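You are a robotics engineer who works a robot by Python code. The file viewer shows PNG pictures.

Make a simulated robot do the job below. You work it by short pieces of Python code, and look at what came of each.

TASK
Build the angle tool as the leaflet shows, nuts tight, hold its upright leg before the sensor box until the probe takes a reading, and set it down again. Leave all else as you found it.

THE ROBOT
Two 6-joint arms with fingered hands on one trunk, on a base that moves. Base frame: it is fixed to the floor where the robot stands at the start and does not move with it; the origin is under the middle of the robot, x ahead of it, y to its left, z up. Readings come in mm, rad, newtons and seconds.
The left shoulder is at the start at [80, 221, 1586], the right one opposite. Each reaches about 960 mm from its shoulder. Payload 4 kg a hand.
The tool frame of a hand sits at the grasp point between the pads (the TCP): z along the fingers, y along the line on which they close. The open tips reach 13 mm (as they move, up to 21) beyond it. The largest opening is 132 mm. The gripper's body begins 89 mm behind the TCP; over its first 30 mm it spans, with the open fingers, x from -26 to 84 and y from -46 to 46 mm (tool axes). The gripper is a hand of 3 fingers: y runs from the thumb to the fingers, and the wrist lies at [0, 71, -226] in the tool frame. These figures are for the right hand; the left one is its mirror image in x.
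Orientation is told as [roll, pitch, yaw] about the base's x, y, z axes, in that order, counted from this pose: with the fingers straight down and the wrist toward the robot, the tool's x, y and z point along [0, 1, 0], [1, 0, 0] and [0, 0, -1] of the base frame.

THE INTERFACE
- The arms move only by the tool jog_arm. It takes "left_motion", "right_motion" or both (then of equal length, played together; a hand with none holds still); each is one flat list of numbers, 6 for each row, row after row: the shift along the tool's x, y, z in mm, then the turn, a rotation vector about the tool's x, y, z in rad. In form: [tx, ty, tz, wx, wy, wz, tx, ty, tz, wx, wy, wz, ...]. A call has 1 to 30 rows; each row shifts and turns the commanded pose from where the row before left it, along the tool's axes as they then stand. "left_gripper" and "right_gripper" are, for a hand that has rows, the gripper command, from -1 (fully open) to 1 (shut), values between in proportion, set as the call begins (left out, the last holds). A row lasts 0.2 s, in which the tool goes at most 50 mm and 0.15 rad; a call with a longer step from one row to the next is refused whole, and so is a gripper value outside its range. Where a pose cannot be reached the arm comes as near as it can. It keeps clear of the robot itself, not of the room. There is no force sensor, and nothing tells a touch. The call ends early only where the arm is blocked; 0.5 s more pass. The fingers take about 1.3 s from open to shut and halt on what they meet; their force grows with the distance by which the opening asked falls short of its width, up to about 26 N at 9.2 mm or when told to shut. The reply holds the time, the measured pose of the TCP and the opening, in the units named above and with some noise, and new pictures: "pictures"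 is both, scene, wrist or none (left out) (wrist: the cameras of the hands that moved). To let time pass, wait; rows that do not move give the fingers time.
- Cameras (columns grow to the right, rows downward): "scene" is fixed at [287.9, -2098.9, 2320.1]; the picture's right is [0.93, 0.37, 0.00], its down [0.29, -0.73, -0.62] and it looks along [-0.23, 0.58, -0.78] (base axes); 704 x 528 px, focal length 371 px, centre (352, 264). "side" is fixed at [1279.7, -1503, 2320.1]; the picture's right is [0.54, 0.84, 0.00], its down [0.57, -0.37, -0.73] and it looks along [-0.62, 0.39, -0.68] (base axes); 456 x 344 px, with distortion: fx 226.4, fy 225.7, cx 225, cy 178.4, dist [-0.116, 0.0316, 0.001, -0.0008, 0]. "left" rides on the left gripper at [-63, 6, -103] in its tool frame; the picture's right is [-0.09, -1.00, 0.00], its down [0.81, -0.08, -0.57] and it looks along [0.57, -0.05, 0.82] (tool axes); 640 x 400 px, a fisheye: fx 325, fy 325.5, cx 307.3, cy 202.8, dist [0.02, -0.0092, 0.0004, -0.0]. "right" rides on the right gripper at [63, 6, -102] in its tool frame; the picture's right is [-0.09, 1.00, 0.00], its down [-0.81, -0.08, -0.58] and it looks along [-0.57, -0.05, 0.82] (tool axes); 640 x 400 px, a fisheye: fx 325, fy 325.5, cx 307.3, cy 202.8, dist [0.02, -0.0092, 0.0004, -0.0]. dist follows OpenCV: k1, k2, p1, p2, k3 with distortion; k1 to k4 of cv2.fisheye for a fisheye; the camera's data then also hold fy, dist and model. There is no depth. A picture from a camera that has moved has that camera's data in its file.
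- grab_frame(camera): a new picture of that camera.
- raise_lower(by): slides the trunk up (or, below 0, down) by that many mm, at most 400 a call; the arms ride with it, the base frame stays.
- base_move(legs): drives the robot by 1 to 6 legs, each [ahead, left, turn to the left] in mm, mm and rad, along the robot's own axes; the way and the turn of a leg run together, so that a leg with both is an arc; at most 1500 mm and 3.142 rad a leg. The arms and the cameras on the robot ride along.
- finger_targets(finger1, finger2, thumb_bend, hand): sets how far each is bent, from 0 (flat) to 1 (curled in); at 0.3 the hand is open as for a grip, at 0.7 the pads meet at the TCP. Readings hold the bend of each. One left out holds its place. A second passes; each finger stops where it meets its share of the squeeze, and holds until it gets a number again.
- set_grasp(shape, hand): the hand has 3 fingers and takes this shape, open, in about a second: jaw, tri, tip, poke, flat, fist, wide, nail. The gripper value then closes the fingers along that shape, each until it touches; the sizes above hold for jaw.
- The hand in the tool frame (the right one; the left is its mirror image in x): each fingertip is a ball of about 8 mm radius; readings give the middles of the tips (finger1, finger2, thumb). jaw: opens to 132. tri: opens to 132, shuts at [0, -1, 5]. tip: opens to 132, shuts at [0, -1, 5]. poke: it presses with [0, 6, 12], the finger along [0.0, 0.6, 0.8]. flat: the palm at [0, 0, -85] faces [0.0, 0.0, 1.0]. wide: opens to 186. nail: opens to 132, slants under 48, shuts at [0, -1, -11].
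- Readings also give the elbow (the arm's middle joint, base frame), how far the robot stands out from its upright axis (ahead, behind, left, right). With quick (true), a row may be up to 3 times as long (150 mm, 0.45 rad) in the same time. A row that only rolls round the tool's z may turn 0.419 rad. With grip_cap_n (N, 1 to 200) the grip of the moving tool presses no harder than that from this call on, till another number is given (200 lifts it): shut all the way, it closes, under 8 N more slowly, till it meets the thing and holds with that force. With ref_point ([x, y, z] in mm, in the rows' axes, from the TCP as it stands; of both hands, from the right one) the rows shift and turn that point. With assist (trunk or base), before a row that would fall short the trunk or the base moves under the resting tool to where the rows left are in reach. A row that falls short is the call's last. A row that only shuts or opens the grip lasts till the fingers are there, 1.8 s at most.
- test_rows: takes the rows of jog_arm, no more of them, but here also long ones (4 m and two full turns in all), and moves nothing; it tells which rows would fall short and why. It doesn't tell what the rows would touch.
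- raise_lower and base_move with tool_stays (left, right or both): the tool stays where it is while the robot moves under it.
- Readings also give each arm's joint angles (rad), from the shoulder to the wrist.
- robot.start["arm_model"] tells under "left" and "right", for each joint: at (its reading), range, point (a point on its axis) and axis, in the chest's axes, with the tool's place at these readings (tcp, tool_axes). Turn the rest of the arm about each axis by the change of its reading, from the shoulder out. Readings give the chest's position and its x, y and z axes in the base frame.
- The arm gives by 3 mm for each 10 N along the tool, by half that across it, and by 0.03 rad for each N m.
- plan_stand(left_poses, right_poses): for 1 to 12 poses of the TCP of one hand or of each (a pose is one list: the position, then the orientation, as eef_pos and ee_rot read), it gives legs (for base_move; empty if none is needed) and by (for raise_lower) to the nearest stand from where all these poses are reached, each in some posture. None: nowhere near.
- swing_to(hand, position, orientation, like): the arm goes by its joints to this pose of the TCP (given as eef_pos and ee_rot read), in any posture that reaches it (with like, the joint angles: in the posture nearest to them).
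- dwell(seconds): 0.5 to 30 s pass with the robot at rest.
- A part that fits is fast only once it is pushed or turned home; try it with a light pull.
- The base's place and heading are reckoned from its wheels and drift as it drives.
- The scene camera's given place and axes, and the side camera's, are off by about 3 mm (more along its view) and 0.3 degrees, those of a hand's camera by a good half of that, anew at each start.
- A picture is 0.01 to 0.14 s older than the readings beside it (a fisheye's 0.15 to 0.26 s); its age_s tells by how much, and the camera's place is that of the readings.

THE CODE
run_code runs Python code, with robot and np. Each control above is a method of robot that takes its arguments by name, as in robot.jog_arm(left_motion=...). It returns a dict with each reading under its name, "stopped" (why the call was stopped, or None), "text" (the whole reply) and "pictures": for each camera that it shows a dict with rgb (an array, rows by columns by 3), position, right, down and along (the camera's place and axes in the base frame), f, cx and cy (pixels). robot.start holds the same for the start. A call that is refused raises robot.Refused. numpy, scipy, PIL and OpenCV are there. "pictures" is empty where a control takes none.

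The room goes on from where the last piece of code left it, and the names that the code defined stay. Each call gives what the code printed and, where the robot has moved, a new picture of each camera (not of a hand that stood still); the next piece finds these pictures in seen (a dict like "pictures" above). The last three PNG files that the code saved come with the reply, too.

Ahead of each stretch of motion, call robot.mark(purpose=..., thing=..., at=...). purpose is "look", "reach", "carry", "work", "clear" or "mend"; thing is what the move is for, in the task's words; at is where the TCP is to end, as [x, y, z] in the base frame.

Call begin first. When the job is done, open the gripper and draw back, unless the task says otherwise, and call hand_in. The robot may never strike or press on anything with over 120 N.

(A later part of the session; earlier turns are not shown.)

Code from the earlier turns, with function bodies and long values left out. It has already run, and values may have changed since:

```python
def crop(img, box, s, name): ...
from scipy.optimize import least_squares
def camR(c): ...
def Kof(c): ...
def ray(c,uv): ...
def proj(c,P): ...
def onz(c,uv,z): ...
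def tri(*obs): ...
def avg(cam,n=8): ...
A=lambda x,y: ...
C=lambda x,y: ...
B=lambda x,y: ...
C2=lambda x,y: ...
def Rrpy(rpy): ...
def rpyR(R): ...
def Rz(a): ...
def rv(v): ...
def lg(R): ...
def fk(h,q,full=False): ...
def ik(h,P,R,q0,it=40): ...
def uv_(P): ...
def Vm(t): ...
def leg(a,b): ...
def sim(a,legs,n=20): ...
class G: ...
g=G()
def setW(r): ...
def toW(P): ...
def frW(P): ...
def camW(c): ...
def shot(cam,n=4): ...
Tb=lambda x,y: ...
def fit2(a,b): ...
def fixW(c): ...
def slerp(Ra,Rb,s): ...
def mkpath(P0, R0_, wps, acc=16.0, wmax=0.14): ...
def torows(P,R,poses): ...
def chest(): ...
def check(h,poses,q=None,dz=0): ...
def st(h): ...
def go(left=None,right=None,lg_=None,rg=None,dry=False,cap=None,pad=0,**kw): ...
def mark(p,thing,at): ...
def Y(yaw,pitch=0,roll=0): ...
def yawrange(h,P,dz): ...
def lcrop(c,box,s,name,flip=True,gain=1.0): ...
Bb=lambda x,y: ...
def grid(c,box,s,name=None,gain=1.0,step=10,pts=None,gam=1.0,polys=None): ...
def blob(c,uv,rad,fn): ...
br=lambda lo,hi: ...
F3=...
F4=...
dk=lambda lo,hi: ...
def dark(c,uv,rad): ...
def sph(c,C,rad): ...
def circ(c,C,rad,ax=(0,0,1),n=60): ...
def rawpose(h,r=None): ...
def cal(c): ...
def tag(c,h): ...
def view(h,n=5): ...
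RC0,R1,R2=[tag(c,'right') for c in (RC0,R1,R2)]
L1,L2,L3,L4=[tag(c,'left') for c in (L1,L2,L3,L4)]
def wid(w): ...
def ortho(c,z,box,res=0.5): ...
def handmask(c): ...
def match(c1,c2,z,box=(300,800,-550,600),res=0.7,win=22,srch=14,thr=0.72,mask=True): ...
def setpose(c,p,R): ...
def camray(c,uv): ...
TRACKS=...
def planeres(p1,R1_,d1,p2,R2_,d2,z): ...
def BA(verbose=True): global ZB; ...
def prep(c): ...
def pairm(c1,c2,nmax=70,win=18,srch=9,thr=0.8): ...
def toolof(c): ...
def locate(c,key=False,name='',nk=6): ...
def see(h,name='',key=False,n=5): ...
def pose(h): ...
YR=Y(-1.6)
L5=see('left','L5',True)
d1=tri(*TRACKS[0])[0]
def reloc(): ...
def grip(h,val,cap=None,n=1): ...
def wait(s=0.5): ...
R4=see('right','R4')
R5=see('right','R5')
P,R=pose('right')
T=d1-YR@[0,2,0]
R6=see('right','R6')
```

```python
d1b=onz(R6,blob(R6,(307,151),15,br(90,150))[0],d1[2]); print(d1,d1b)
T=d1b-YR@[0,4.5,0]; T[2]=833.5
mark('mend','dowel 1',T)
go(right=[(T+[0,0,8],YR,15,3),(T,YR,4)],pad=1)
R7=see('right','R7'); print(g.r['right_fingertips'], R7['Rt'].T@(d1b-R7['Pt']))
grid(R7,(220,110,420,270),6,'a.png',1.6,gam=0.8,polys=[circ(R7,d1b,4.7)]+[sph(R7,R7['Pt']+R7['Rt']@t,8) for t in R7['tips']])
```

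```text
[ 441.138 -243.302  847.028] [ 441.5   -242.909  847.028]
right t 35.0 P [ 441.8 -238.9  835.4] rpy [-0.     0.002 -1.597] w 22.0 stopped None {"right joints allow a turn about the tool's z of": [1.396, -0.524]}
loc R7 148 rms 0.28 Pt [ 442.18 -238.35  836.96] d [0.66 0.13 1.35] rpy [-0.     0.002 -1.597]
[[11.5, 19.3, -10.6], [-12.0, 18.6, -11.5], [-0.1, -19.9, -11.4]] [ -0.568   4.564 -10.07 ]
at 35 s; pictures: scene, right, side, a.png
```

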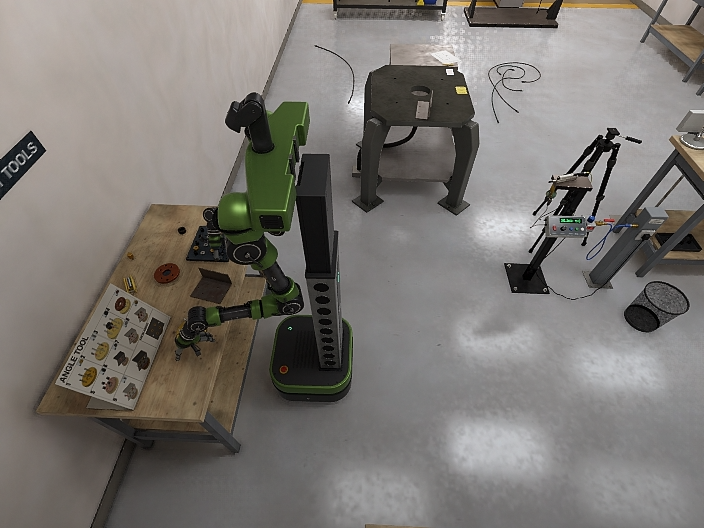

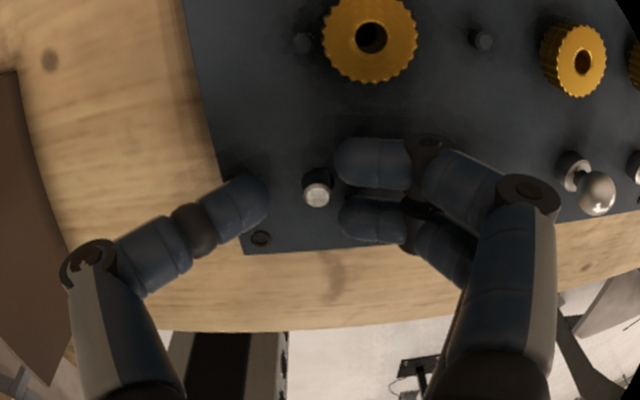

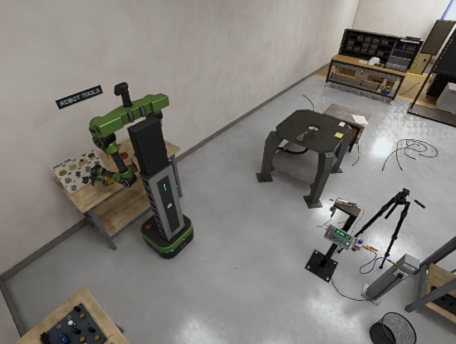

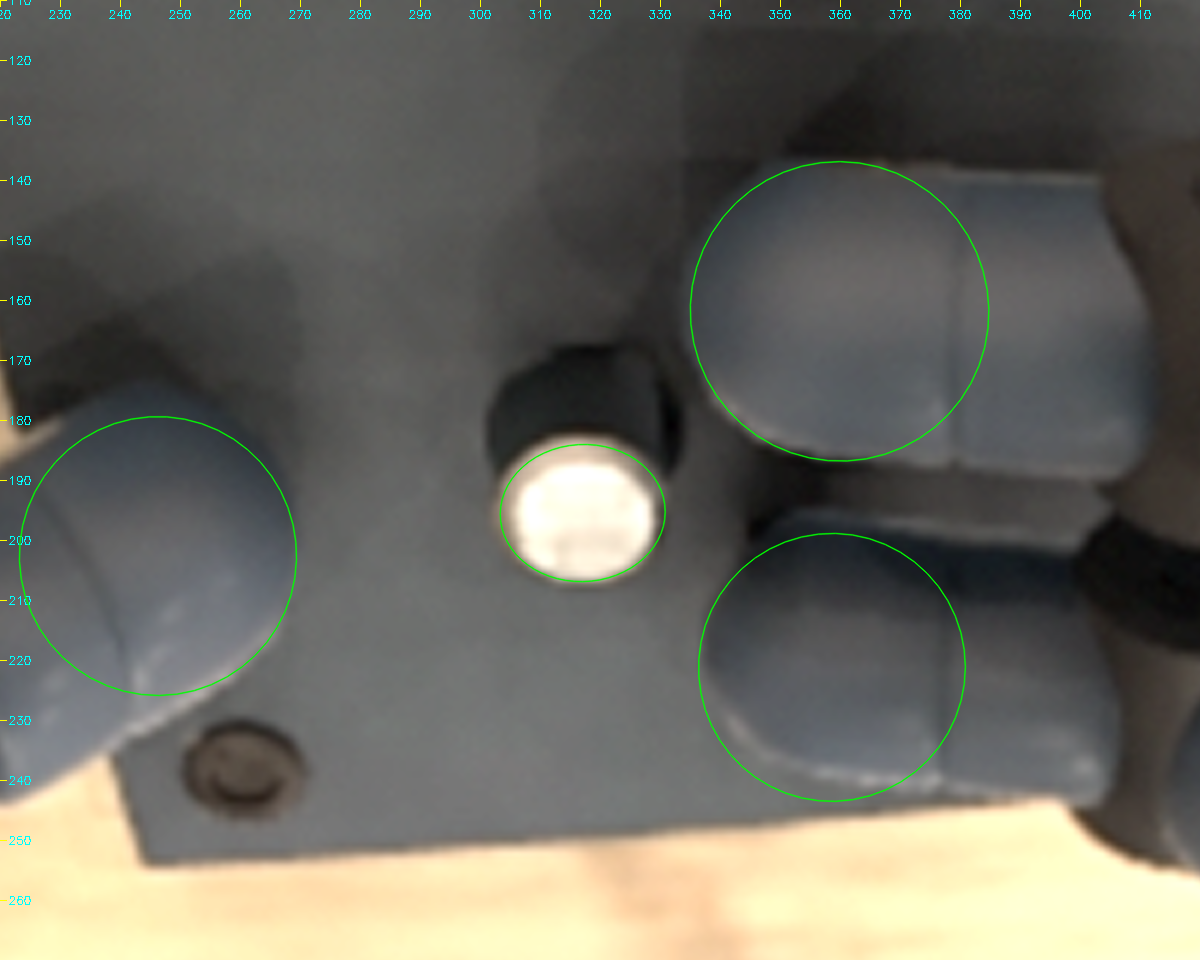

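```python
grip('right',1,cap=5); wait(0.6); print(g.r['right_fingertips'])
R8=see('right','R8')
grid(R8,(240,110,400,270),6,'a.png',1.6,gam=0.8,polys=[circ(R8,d1b,4.7)])
grid(RC0,(90,90,560,240),3,'b.png',1.0,polys=[sph(RC0,RC0['Pt']+RC0['Rt']@np.array(t),8) for t in [[12,74,5],[-12,74,5],[0,-75,4]]])
```

```text
right t 36.8 P [ 442.5 -239.7  833.8] rpy [-0.001 -0.001 -1.596] w 0.1 stopped None {"right joints allow a turn about the tool's z of": [1.396, -0.524]}
[[11.5, 5.8, -12.3], [-11.9, 7.0, -10.4], [-0.6, -8.2, -13.7]] [0.76, 0.75, 0.59]
[[11.5, 5.8, -12.3], [-11.9, 7.0, -10.4], [-0.6, -8.2, -13.7]]
loc R8 180 rms 0.22 Pt [ 441.84 -238.7   834.11] d [-0.44  0.54  0.34] rpy [-0.001  0.    -1.596]
at 37 s; pictures: scene, right, side, a.png, b.png
```

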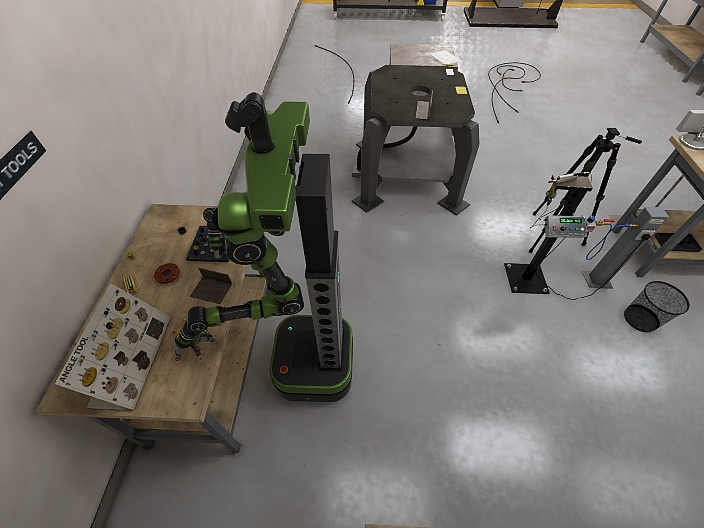

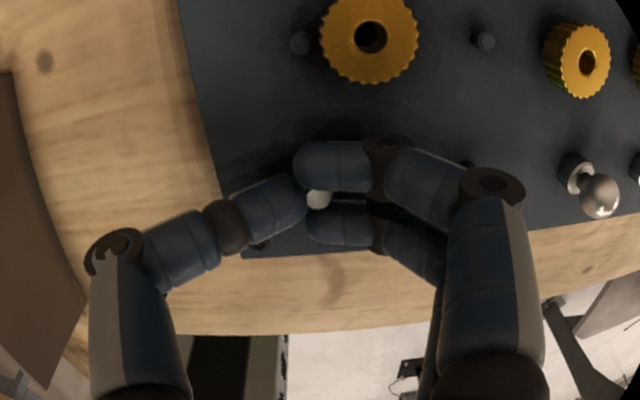

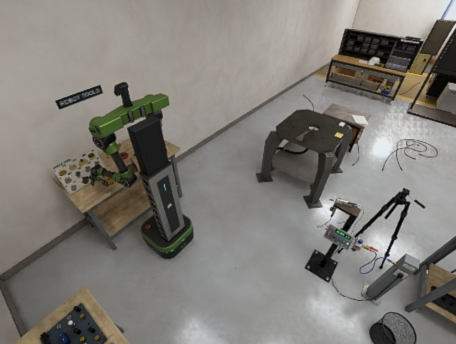

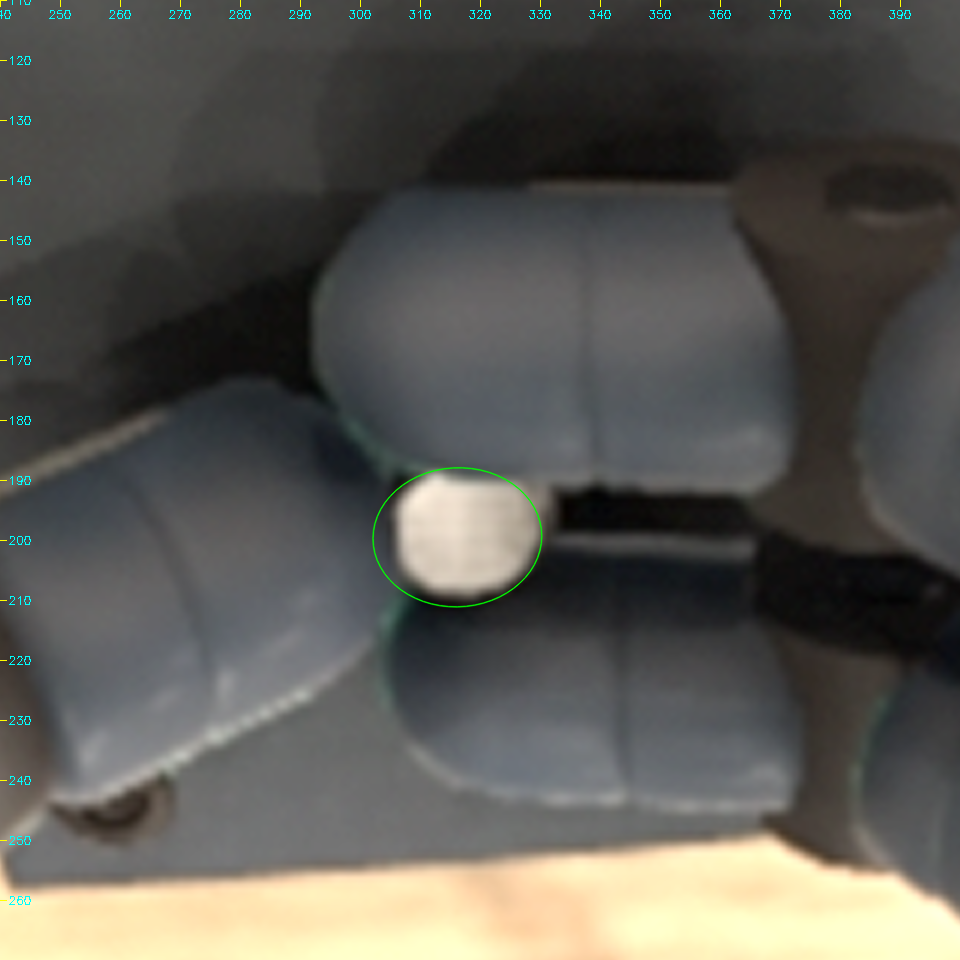

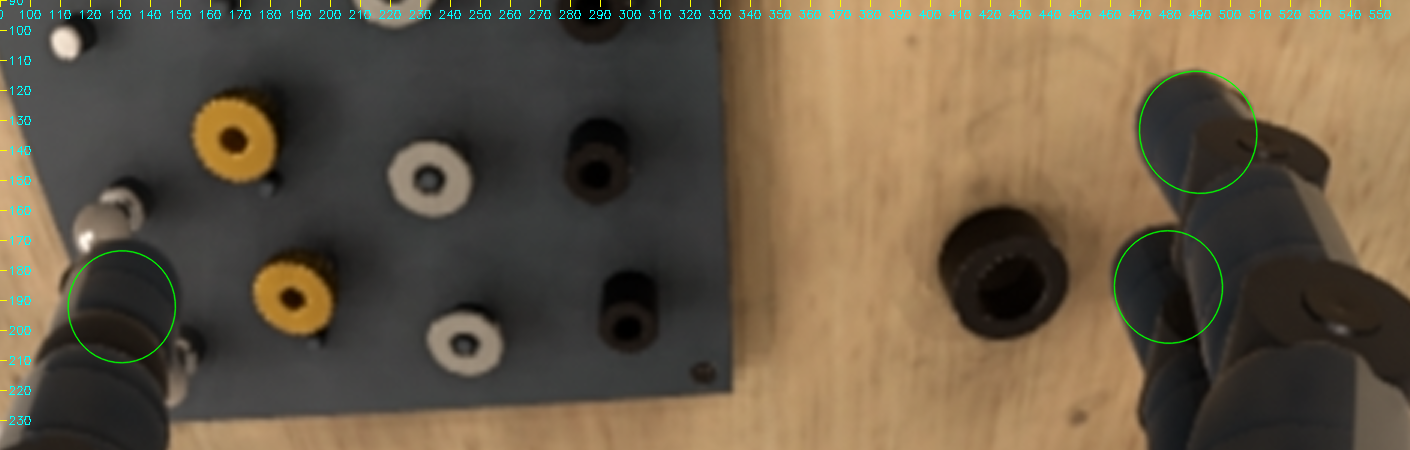

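```python
P,R=pose('right')
go(right=[(P+[0,0,8],R,6)],pad=1); print(g.r['right_fingertips'],g.r['right_bend'])
R9=see('right','R9')
grid(R9,(240,110,400,270),6,'a.png',1.6,gam=0.8,polys=[circ(R9,d1b,4.7),(circ(R9,d1b+R9['Pt']-R8['Pt'],4.7),(255,0,0))])
```

```text
right t 38.3 P [ 443.8 -239.2  839.6] rpy [-0.001  0.001 -1.598] w 0.1 stopped None {"right joints allow a turn about the tool's z of": [1.396, -0.524]}
[[11.5, 5.8, -12.3], [-11.9, 7.0, -10.4], [-0.6, -8.2, -13.7]] [0.76, 0.75, 0.59]
loc R9 205 rms 0.23 Pt [ 442.76 -238.93  839.57] d [-0.28 -0.26 -0.5 ] rpy [-0.001  0.001 -1.597]
at 38 s; pictures: scene, right, side, a.png
```

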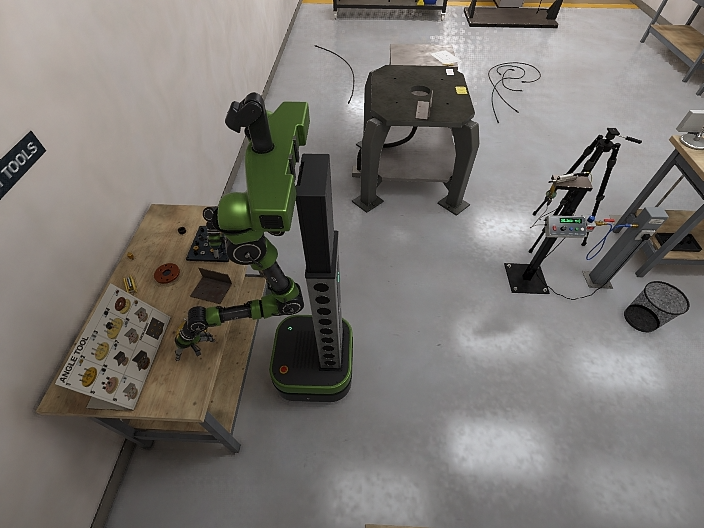

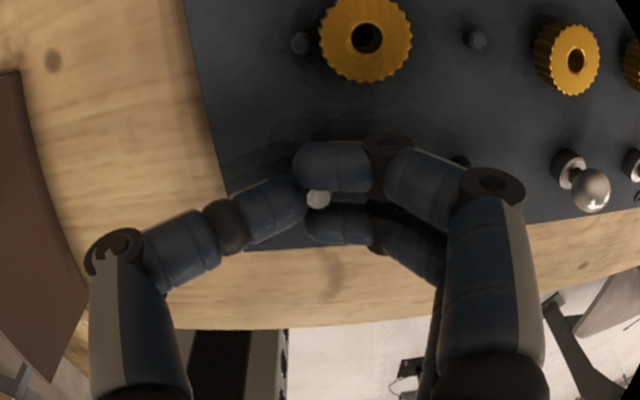

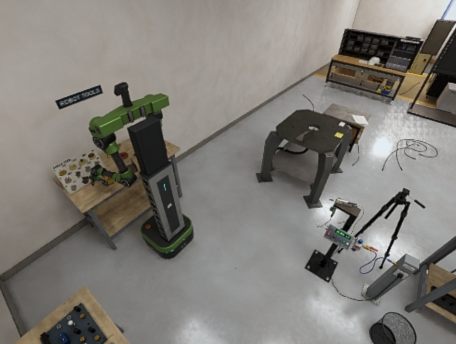

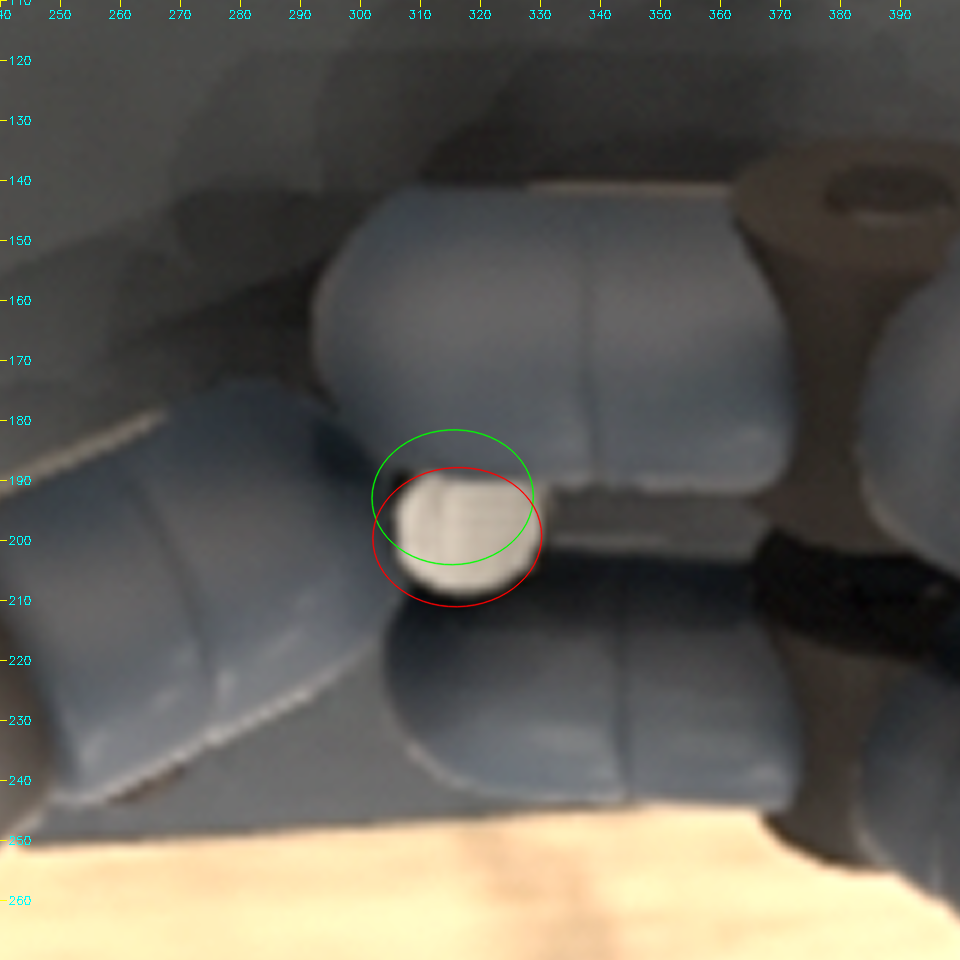

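```python
F5={'h1':dark(L5,(316,226),10),'h2':dark(L5,(228.5,268.5),6)}
for k in F5: print(k,*tri((L3,F3[k]),(L4,F4[k]),(L5,F5[k])))
h1,h2=[tri((L3,F3[k]),(L4,F4[k]),(L5,F5[k]))[0] for k in ('h1','h2')]
print('leg top',*tri((R1,(121,34)),(R2,(16,72))))
Y1=Y(-1.69); T=h2-Y1@[0,5.3,0]; T[2]=862
P,R=pose('right')
W_=[([P[0],P[1],925],R,30,35),([T[0],T[1],925],Y1,45,28),(T,Y1,15)]
go(right=W_,dry=True)
mark('carry','dowel 1',T)
go(right=W_,pad=1,acc=12); print(g.r['right_fingertips'])
R10=see('right','R10',True); L6=see('left','L6')
grid(R10,(220,90,420,270),6,'a.png',1.3,gam=0.8,polys=[circ(R10,h2,5)])
grid(L6,(170,200,330,350),7,'b.png',1.6,gam=0.8,polys=[circ(L6,h2,5)])
```

```text
h1 [481.224 244.704 834.806] [0.0, 0.1, 0.1]
h2 [469.571 150.556 835.895] [0.1, 0.3, 0.3]
leg top [ 510.606 -111.639  893.053] [0.4, 0.4]
right 16 {'margin': np.float64(0.15), 'err': np.float64(0.0), 'dq': np.float64(0.12), 'q': array([-0.68,  0.31,  0.  ,  1.24,  0.54, -1.08,  2.23])}
right t 42.5 P [470.7 157.6 864.3] rpy [-0.005 -0.006 -1.691] w 0.1 stopped None {"right joints allow a turn about the tool's z of": [0.524, -2.094]}
[[12.1, 4.5, -11.0], [-11.3, 5.3, -12.1], [0.3, -6.3, -12.1]]
loc R10 197 rms 0.39 Pt [470.93 154.79 865.47] d [ 0.59 -3.43  1.26] rpy [-0.005 -0.006 -1.692]
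loc L6 356 rms 0.24 Pt [411.69 306.71 889.71] d [-1.07  1.02  0.43] rpy [ 0.196 -0.002 -2.452]
at 43 s; pictures: scene, right, side, a.png, b.png
```

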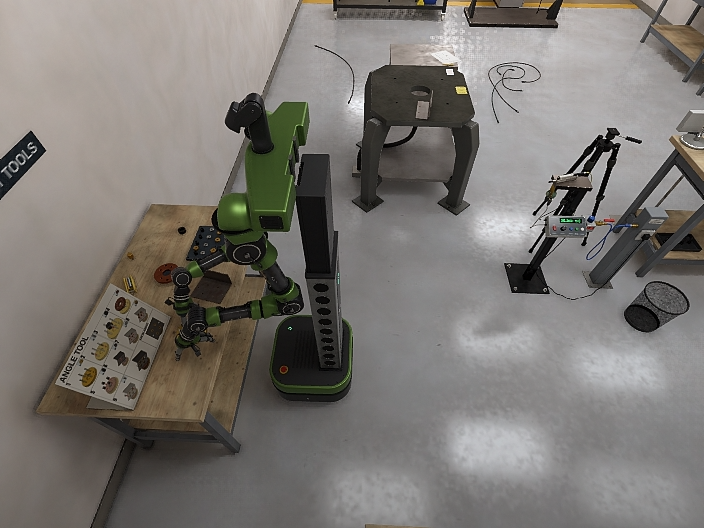

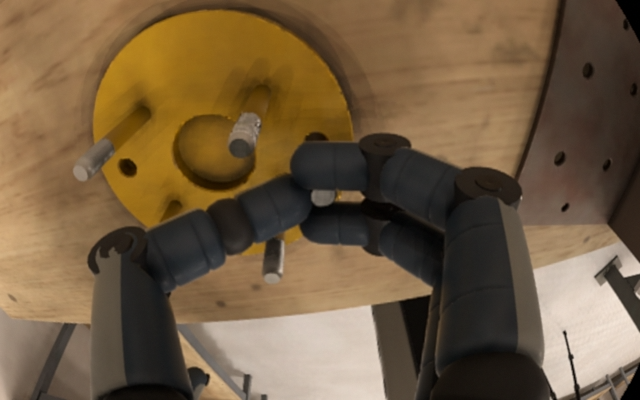

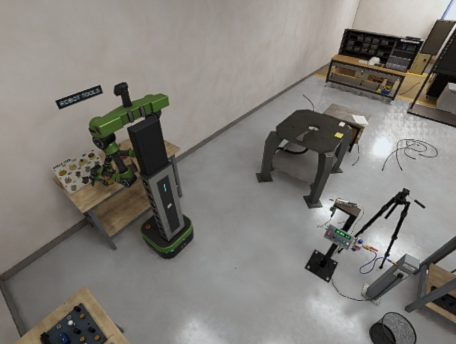

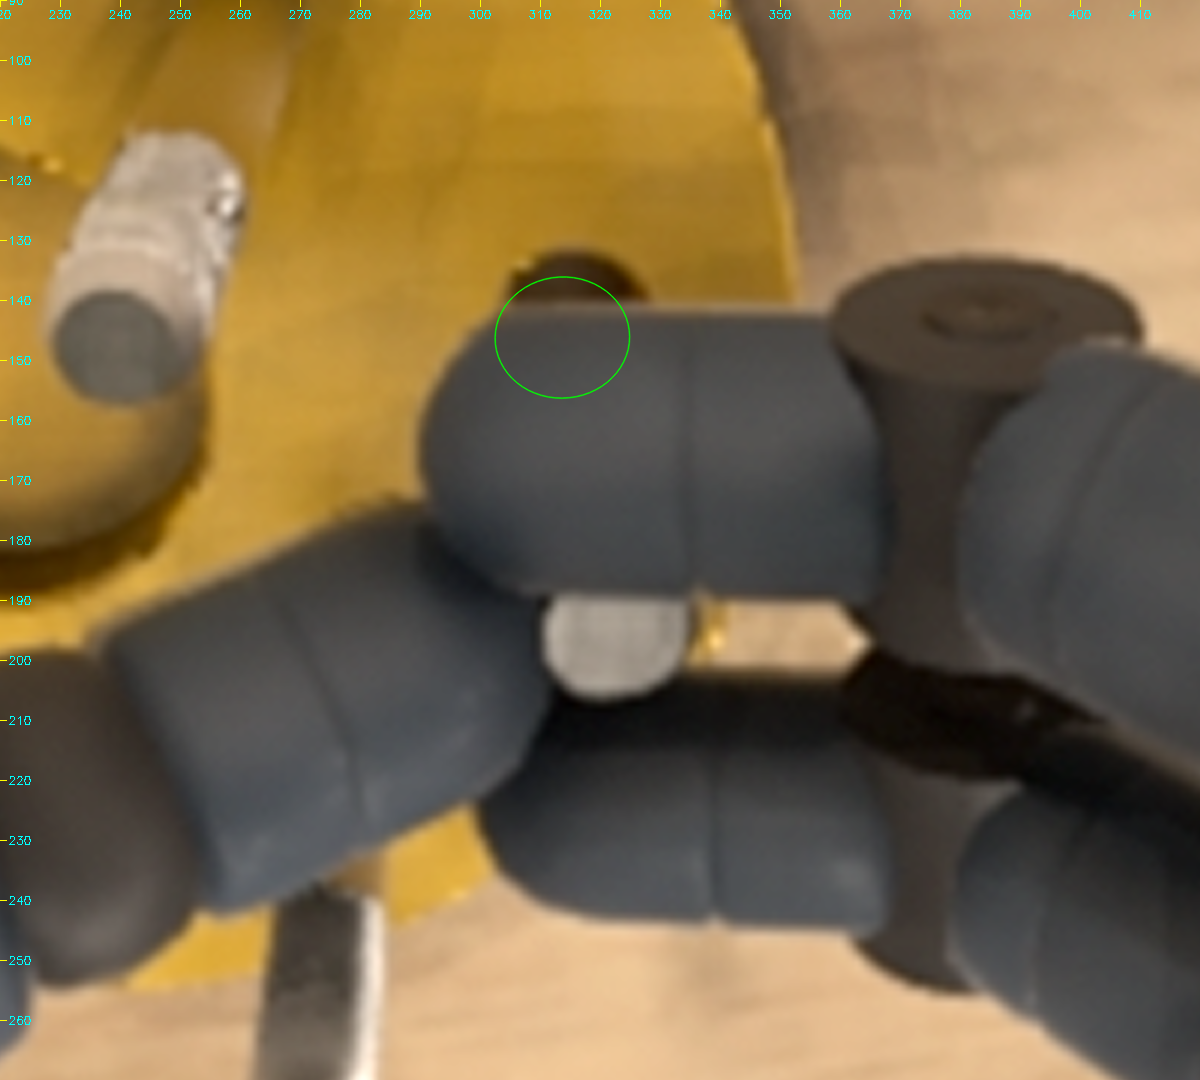

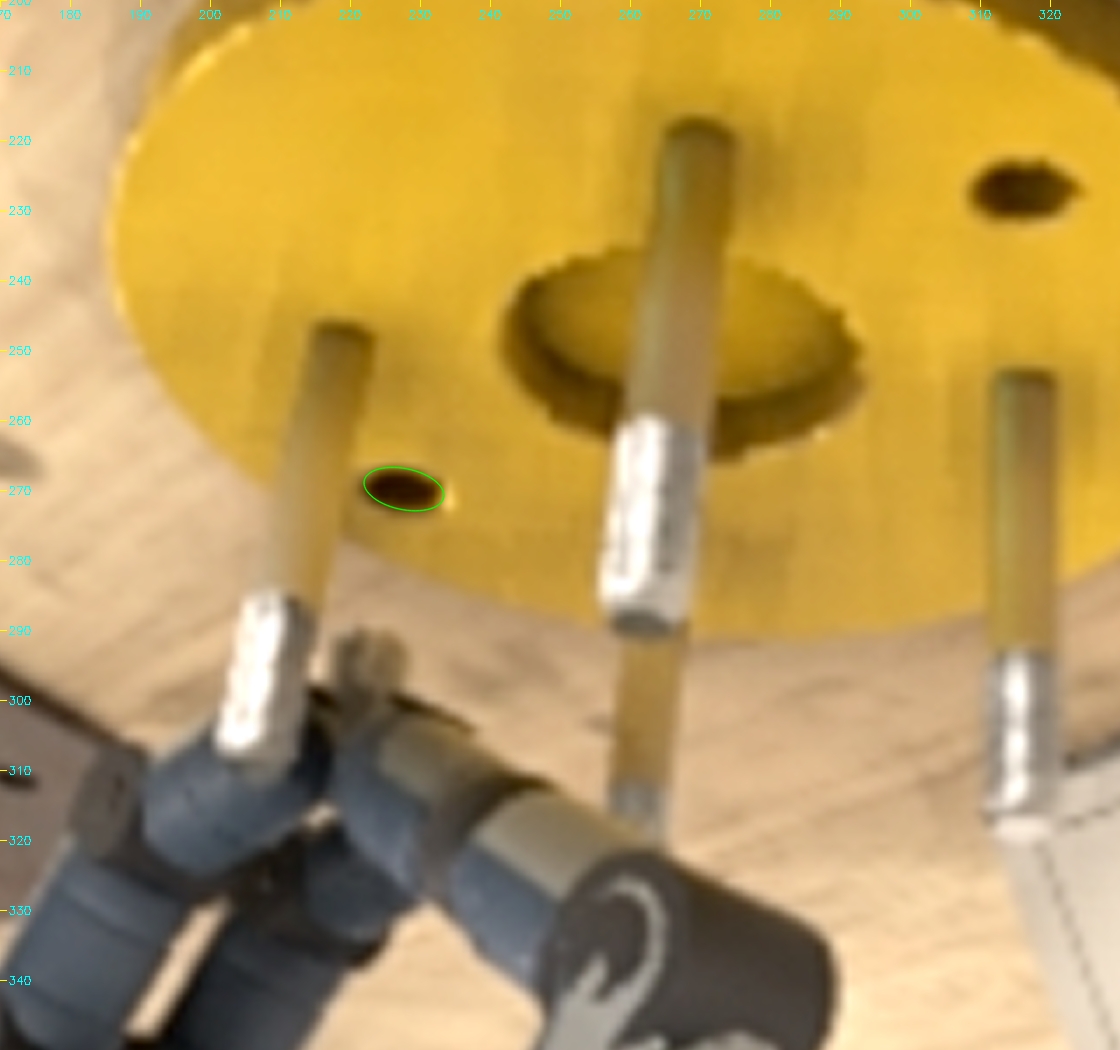

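```python
L6=locate(L6,True,'L6')
grid(R10,(60,0,370,300),4,'a.png',1.3,gam=0.8)
grid(L6,(200,260,250,325),16,'b.png',2.0,gam=0.9,step=5)
BA()
```

```text
loc L6 360 rms 0.23 Pt [411.66 306.76 889.71] d [-1.1   1.07  0.44] rpy [ 0.196 -0.002 -2.452]
ZB 821.1763979131136 rms 0.37340794609362016 {'right': array([-1.569,  1.217, -0.808]), 'left': array([-1.526, -2.065, -0.322])} {'right': array([-0.004, -0.   ,  0.004]), 'left': array([0.   , 0.001, 0.001])}
RC0 [ 605.8 -309.3  987.7] [ 0.8  -0.89  0.02] [-0.2 -1.1  0.3]
R1 [ 441.9 -237.9 1017.8] [ 0.96 -0.28  0.16] [ 1.   0.  -0.9]
R2 [ 441.2 -237.5  908.8] [-0.02 -0.05  0.79] [-0.6 -0.1 -1.2]
L1 [ 546.2  398.2 1032. ] [0.59 0.46 0.67] [-1.5 -0.2  0.5]
L2 [ 564.9  216.3 1018. ] [-0.75  1.   -0.81] [ 0.2 -0.8  0.4]
L3 [396.6 324.7 997.2] [-0.68 -0.22 -0.72] [ 0.   1.3 -0.4]
L4 [396.7 324.2 888.9] [ 0.94 -0.62  0.49] [ 0.2 -0.5 -0.3]
R3 [ 440.6 -238.7  858.1] [-0.83  1.91 -0.89] [0.2 1.  1. ]
L5 [411.7 306.1 891.1] [-0.05 -0.58 -0.33] [ 1.6 -0.7 -0.7]
R10 [470.5 156.5 864.3] [ 0.16 -1.71  0.05] [-0.  -1.2  0.2]
L6 [411.6 306.7 889.8] [-1.12  0.97  0.57] [-0.5 -0.5  0.3]
at 43 s; pictures: a.png, b.png
```

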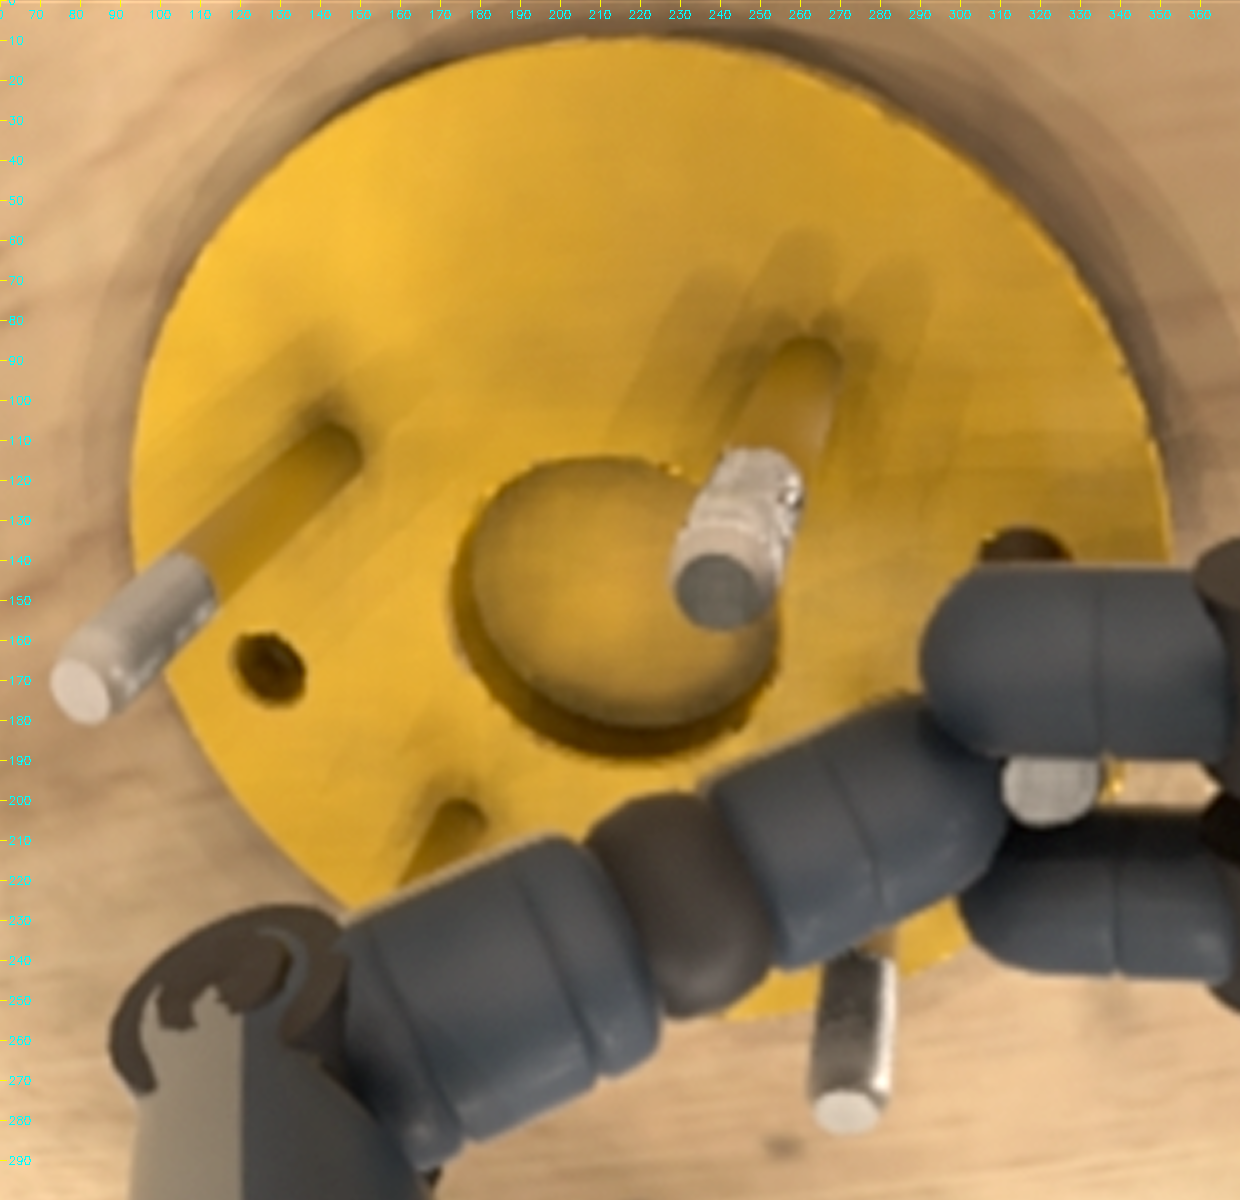

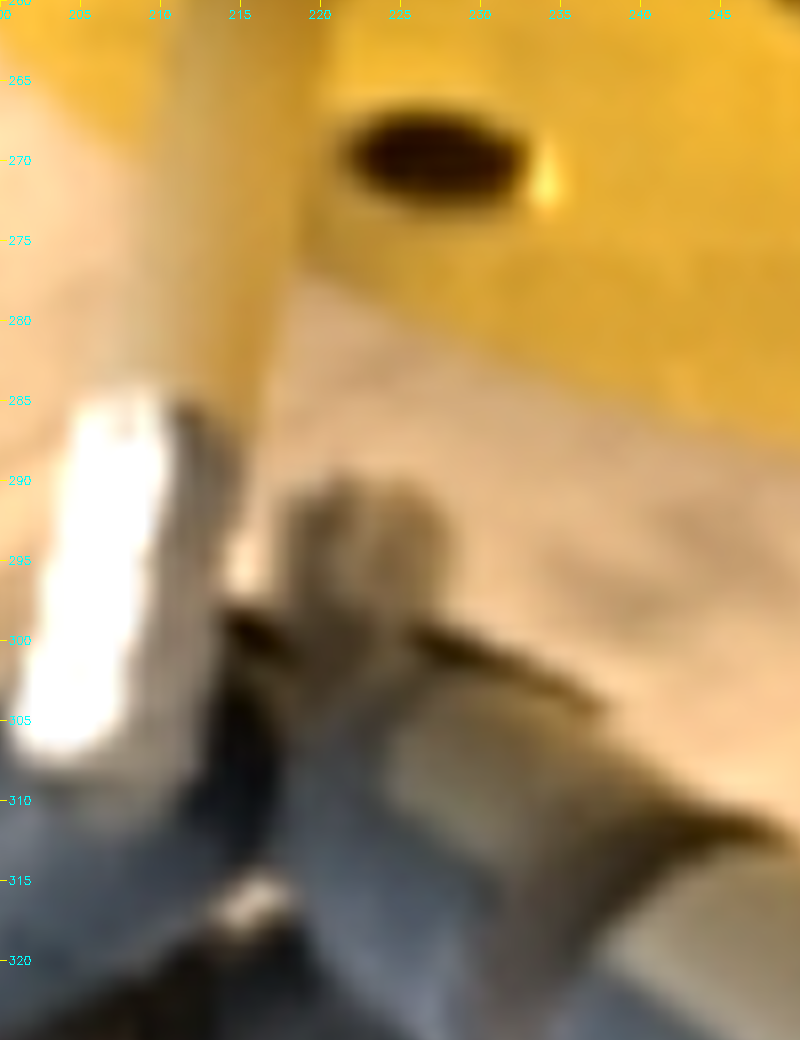

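```python
FR={'sb':(80.2,172.7),'sc':(239.3,147.8),'sd':(271.8,278),'h1':(127.5,167.3)}
F6={'sa':(262.2,288.8),'sb':(316,318.2),'h1':(316,227.3),'h2':(227.6,269.9)}
TK={}
for k in ('sa','sb','sc','sd','h1','h2'):
    TK[k]=[(L3,F3[k]),(L4,F4[k])]+([(R10,FR[k])] if k in FR else [])+([(L6,F6[k])] if k in F6 else [])
    TRACKS.append(TK[k])
BA(False); reloc()
for k in TK: print(k,*tri(*TK[k]))
def plate_pts(x):
    cx,cy,th,zt,a,b,hs,rh=x; R=Rz(th); c=np.array([cx,cy,zt])
    return {k:c+R@np.array(v,float) for k,v in dict(sa=(-a,b,hs),sb=(a,b,hs),sc=(a,-b,hs),sd=(-a,-b,hs),h1=(0,rh,0),h2=(0,-rh,0),c=(0,0,0)).items()}
s=least_squares(lambda x:np.concatenate([proj(c,plate_pts(x)[k])-uv for k in TK for c,uv in TK[k]]),[477,197,-0.12,835,26,27,54,47]); PL=s.x; print(PL,np.abs(s.fun).max()); pp=plate_pts(PL)
def plate_polys(c,PL):
    pp=plate_pts(PL); return [circ(c,pp['c'],60),circ(c,pp['c'],18.5),circ(c,pp['h1'],5.4),circ(c,pp['h2'],5.4)]+[circ(c,pp[k],3) for k in ('sa','sb','sc','sd')]+[circ(c,pp[k]-[0,0,PL[6]],3.6) for k in ('sa','sb','sc','sd')]
def cyl(c,C,rad,h,ax=(0,0,1)):
    ax=np.array(ax,float); C=np.array(C,float); e=np.cross(ax,C-c['position']); e/=np.linalg.norm(e)
    return [circ(c,C,rad,ax),circ(c,C+ax*h,rad,ax),proj(c,[C+e*rad,C+e*rad+ax*h]),proj(c,[C-e*rad,C-e*rad+ax*h])]
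Pt,Rt=R10['Pt'],R10['Rt']
top=onz(R10,(322.3,195.5),Pt[2]+11.3); print('dowel top',top,Rt.T@(top-Pt),'hole',pp['h2'])
grid(R10,(60,0,370,300),4,'a.png',1.3,gam=0.8,polys=plate_polys(R10,PL)+cyl(R10,top,5,-20))
grid(L6,(200,260,250,325),16,'b.png',2.0,gam=0.9,step=5,polys=cyl(L6,top,5,-20)+[circ(L6,pp['h2'],5.4)])
```

```text
ZB 821.1596035286358 rms 0.38011527569694276 {'right': array([-1.452,  1.187, -0.904]), 'left': array([-1.574, -1.857, -0.275])} {'right': array([-0.004, -0.001,  0.003]), 'left': array([0.001, 0.001, 0.001])}
sa [453.7   228.928 887.736] [0.0, 0.0, 0.1]
sb [504.789 223.488 888.177] [0.2, 0.0, 0.1, 0.2]
sc [498.279 168.198 887.741] [0.4, 0.4, 0.1]
sd [447.037 173.958 888.027] [0.2, 0.1, 0.3]
h1 [481.055 246.    834.406] [0.0, 0.1, 0.1, 0.1]
h2 [469.559 152.192 835.484] [0.0, 0.2, 0.2]
[475.817 198.643  -0.113 834.465  25.897  27.927  53.616  47.726] 0.7322229392877944
dowel top [469.572 150.178 875.353] [ -0.207   6.648 -11.258] hole [470.415 151.224 834.465]
at 43 s; pictures: a.png, b.png
```

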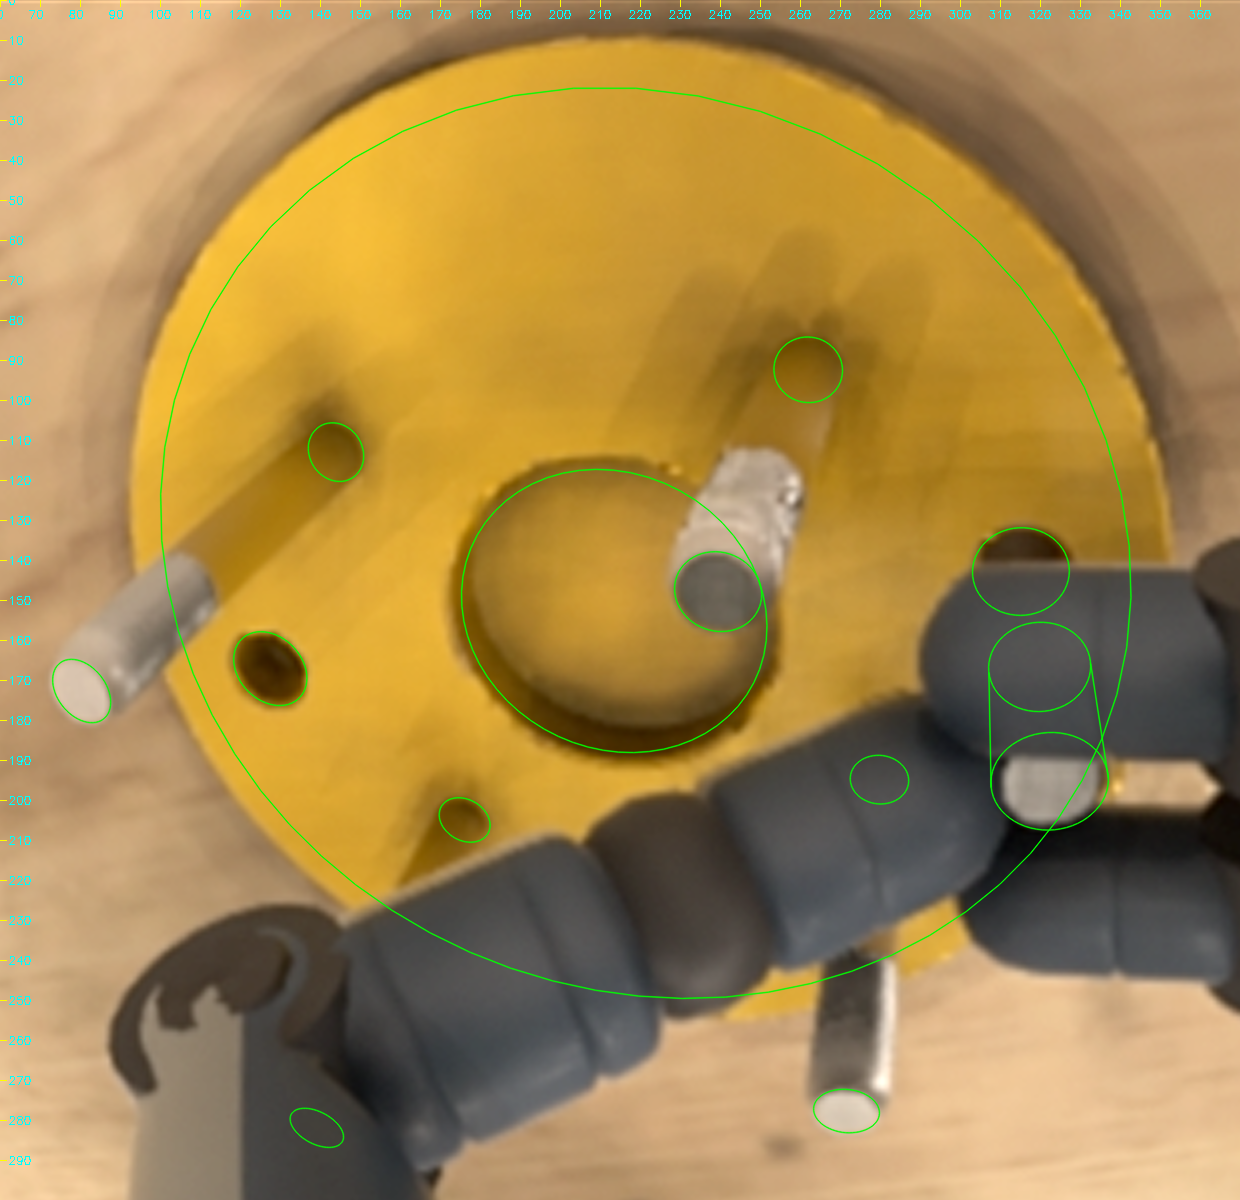

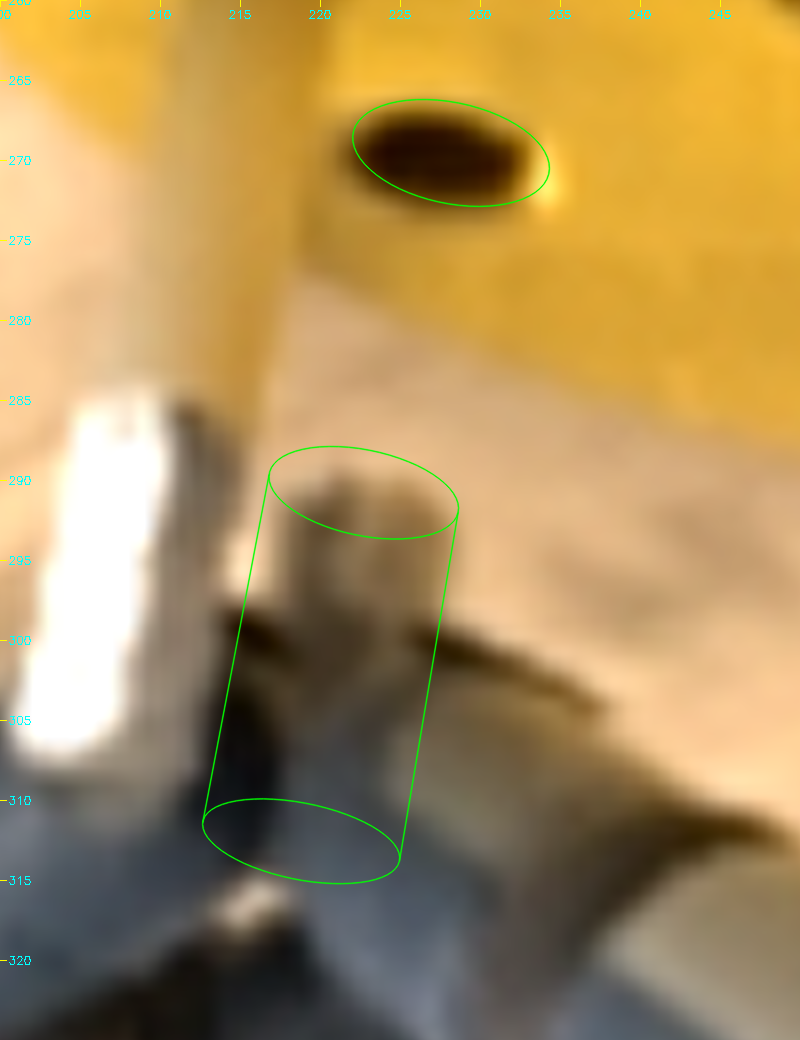

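```python
def rel(h,d,dR=None,v=8,pad=1,**kw):
    P,R=pose(h); go(**{h:[(P+np.array(d,float),R if dR is None else dR,v)]},pad=pad,**kw)
P0=pose('right')[0]
rel('right',[0.4,0.9,-19],Y1,v=10); print(g.r['right_fingertips'])
R11=see('right','R11'); L7=see('left','L7'); print(R11['Pt']-P0)
Pt,Rt=R11['Pt'],R11['Rt']
top=onz(R11,(322.3,195.5),Pt[2]+11.8); print('dowel top',top,'hole',pp['h2'])
grid(R11,(270,130,370,250),8,'a.png',1.3,gam=0.8,polys=[(circ(R11,pp['h2'],5.4),(255,0,0))]+cyl(R11,top,5,-19))
grid(L7,(205,250,255,305),16,'b.png',2.0,gam=0.9,step=5,polys=cyl(L7,top,5,-19)+[(circ(L7,pp['h2'],5.4),(255,0,0))])
```

```text
right t 43.7 P [471.5 157.7 845.2] rpy [ 0.     0.001 -1.689] w 0.1 stopped None {"right joints allow a turn about the tool's z of": [0.524, -1.571]}
[[12.1, 4.5, -11.0], [-11.3, 5.3, -12.1], [0.3, -6.3, -12.1]]
loc R11 279 rms 0.31 Pt [471.43 157.53 845.13] d [ 0.32 -0.92 -0.26] rpy [ 0.001  0.002 -1.69 ]
loc L7 374 rms 0.21 Pt [411.85 306.7  889.73] d [-0.91  1.01  0.46] rpy [ 0.196 -0.002 -2.452]
[  0.92    0.843 -18.926]
dowel top [470.785 150.886 856.927] hole [470.415 151.224 834.465]
at 44 s; pictures: scene, right, side, a.png, b.png
```

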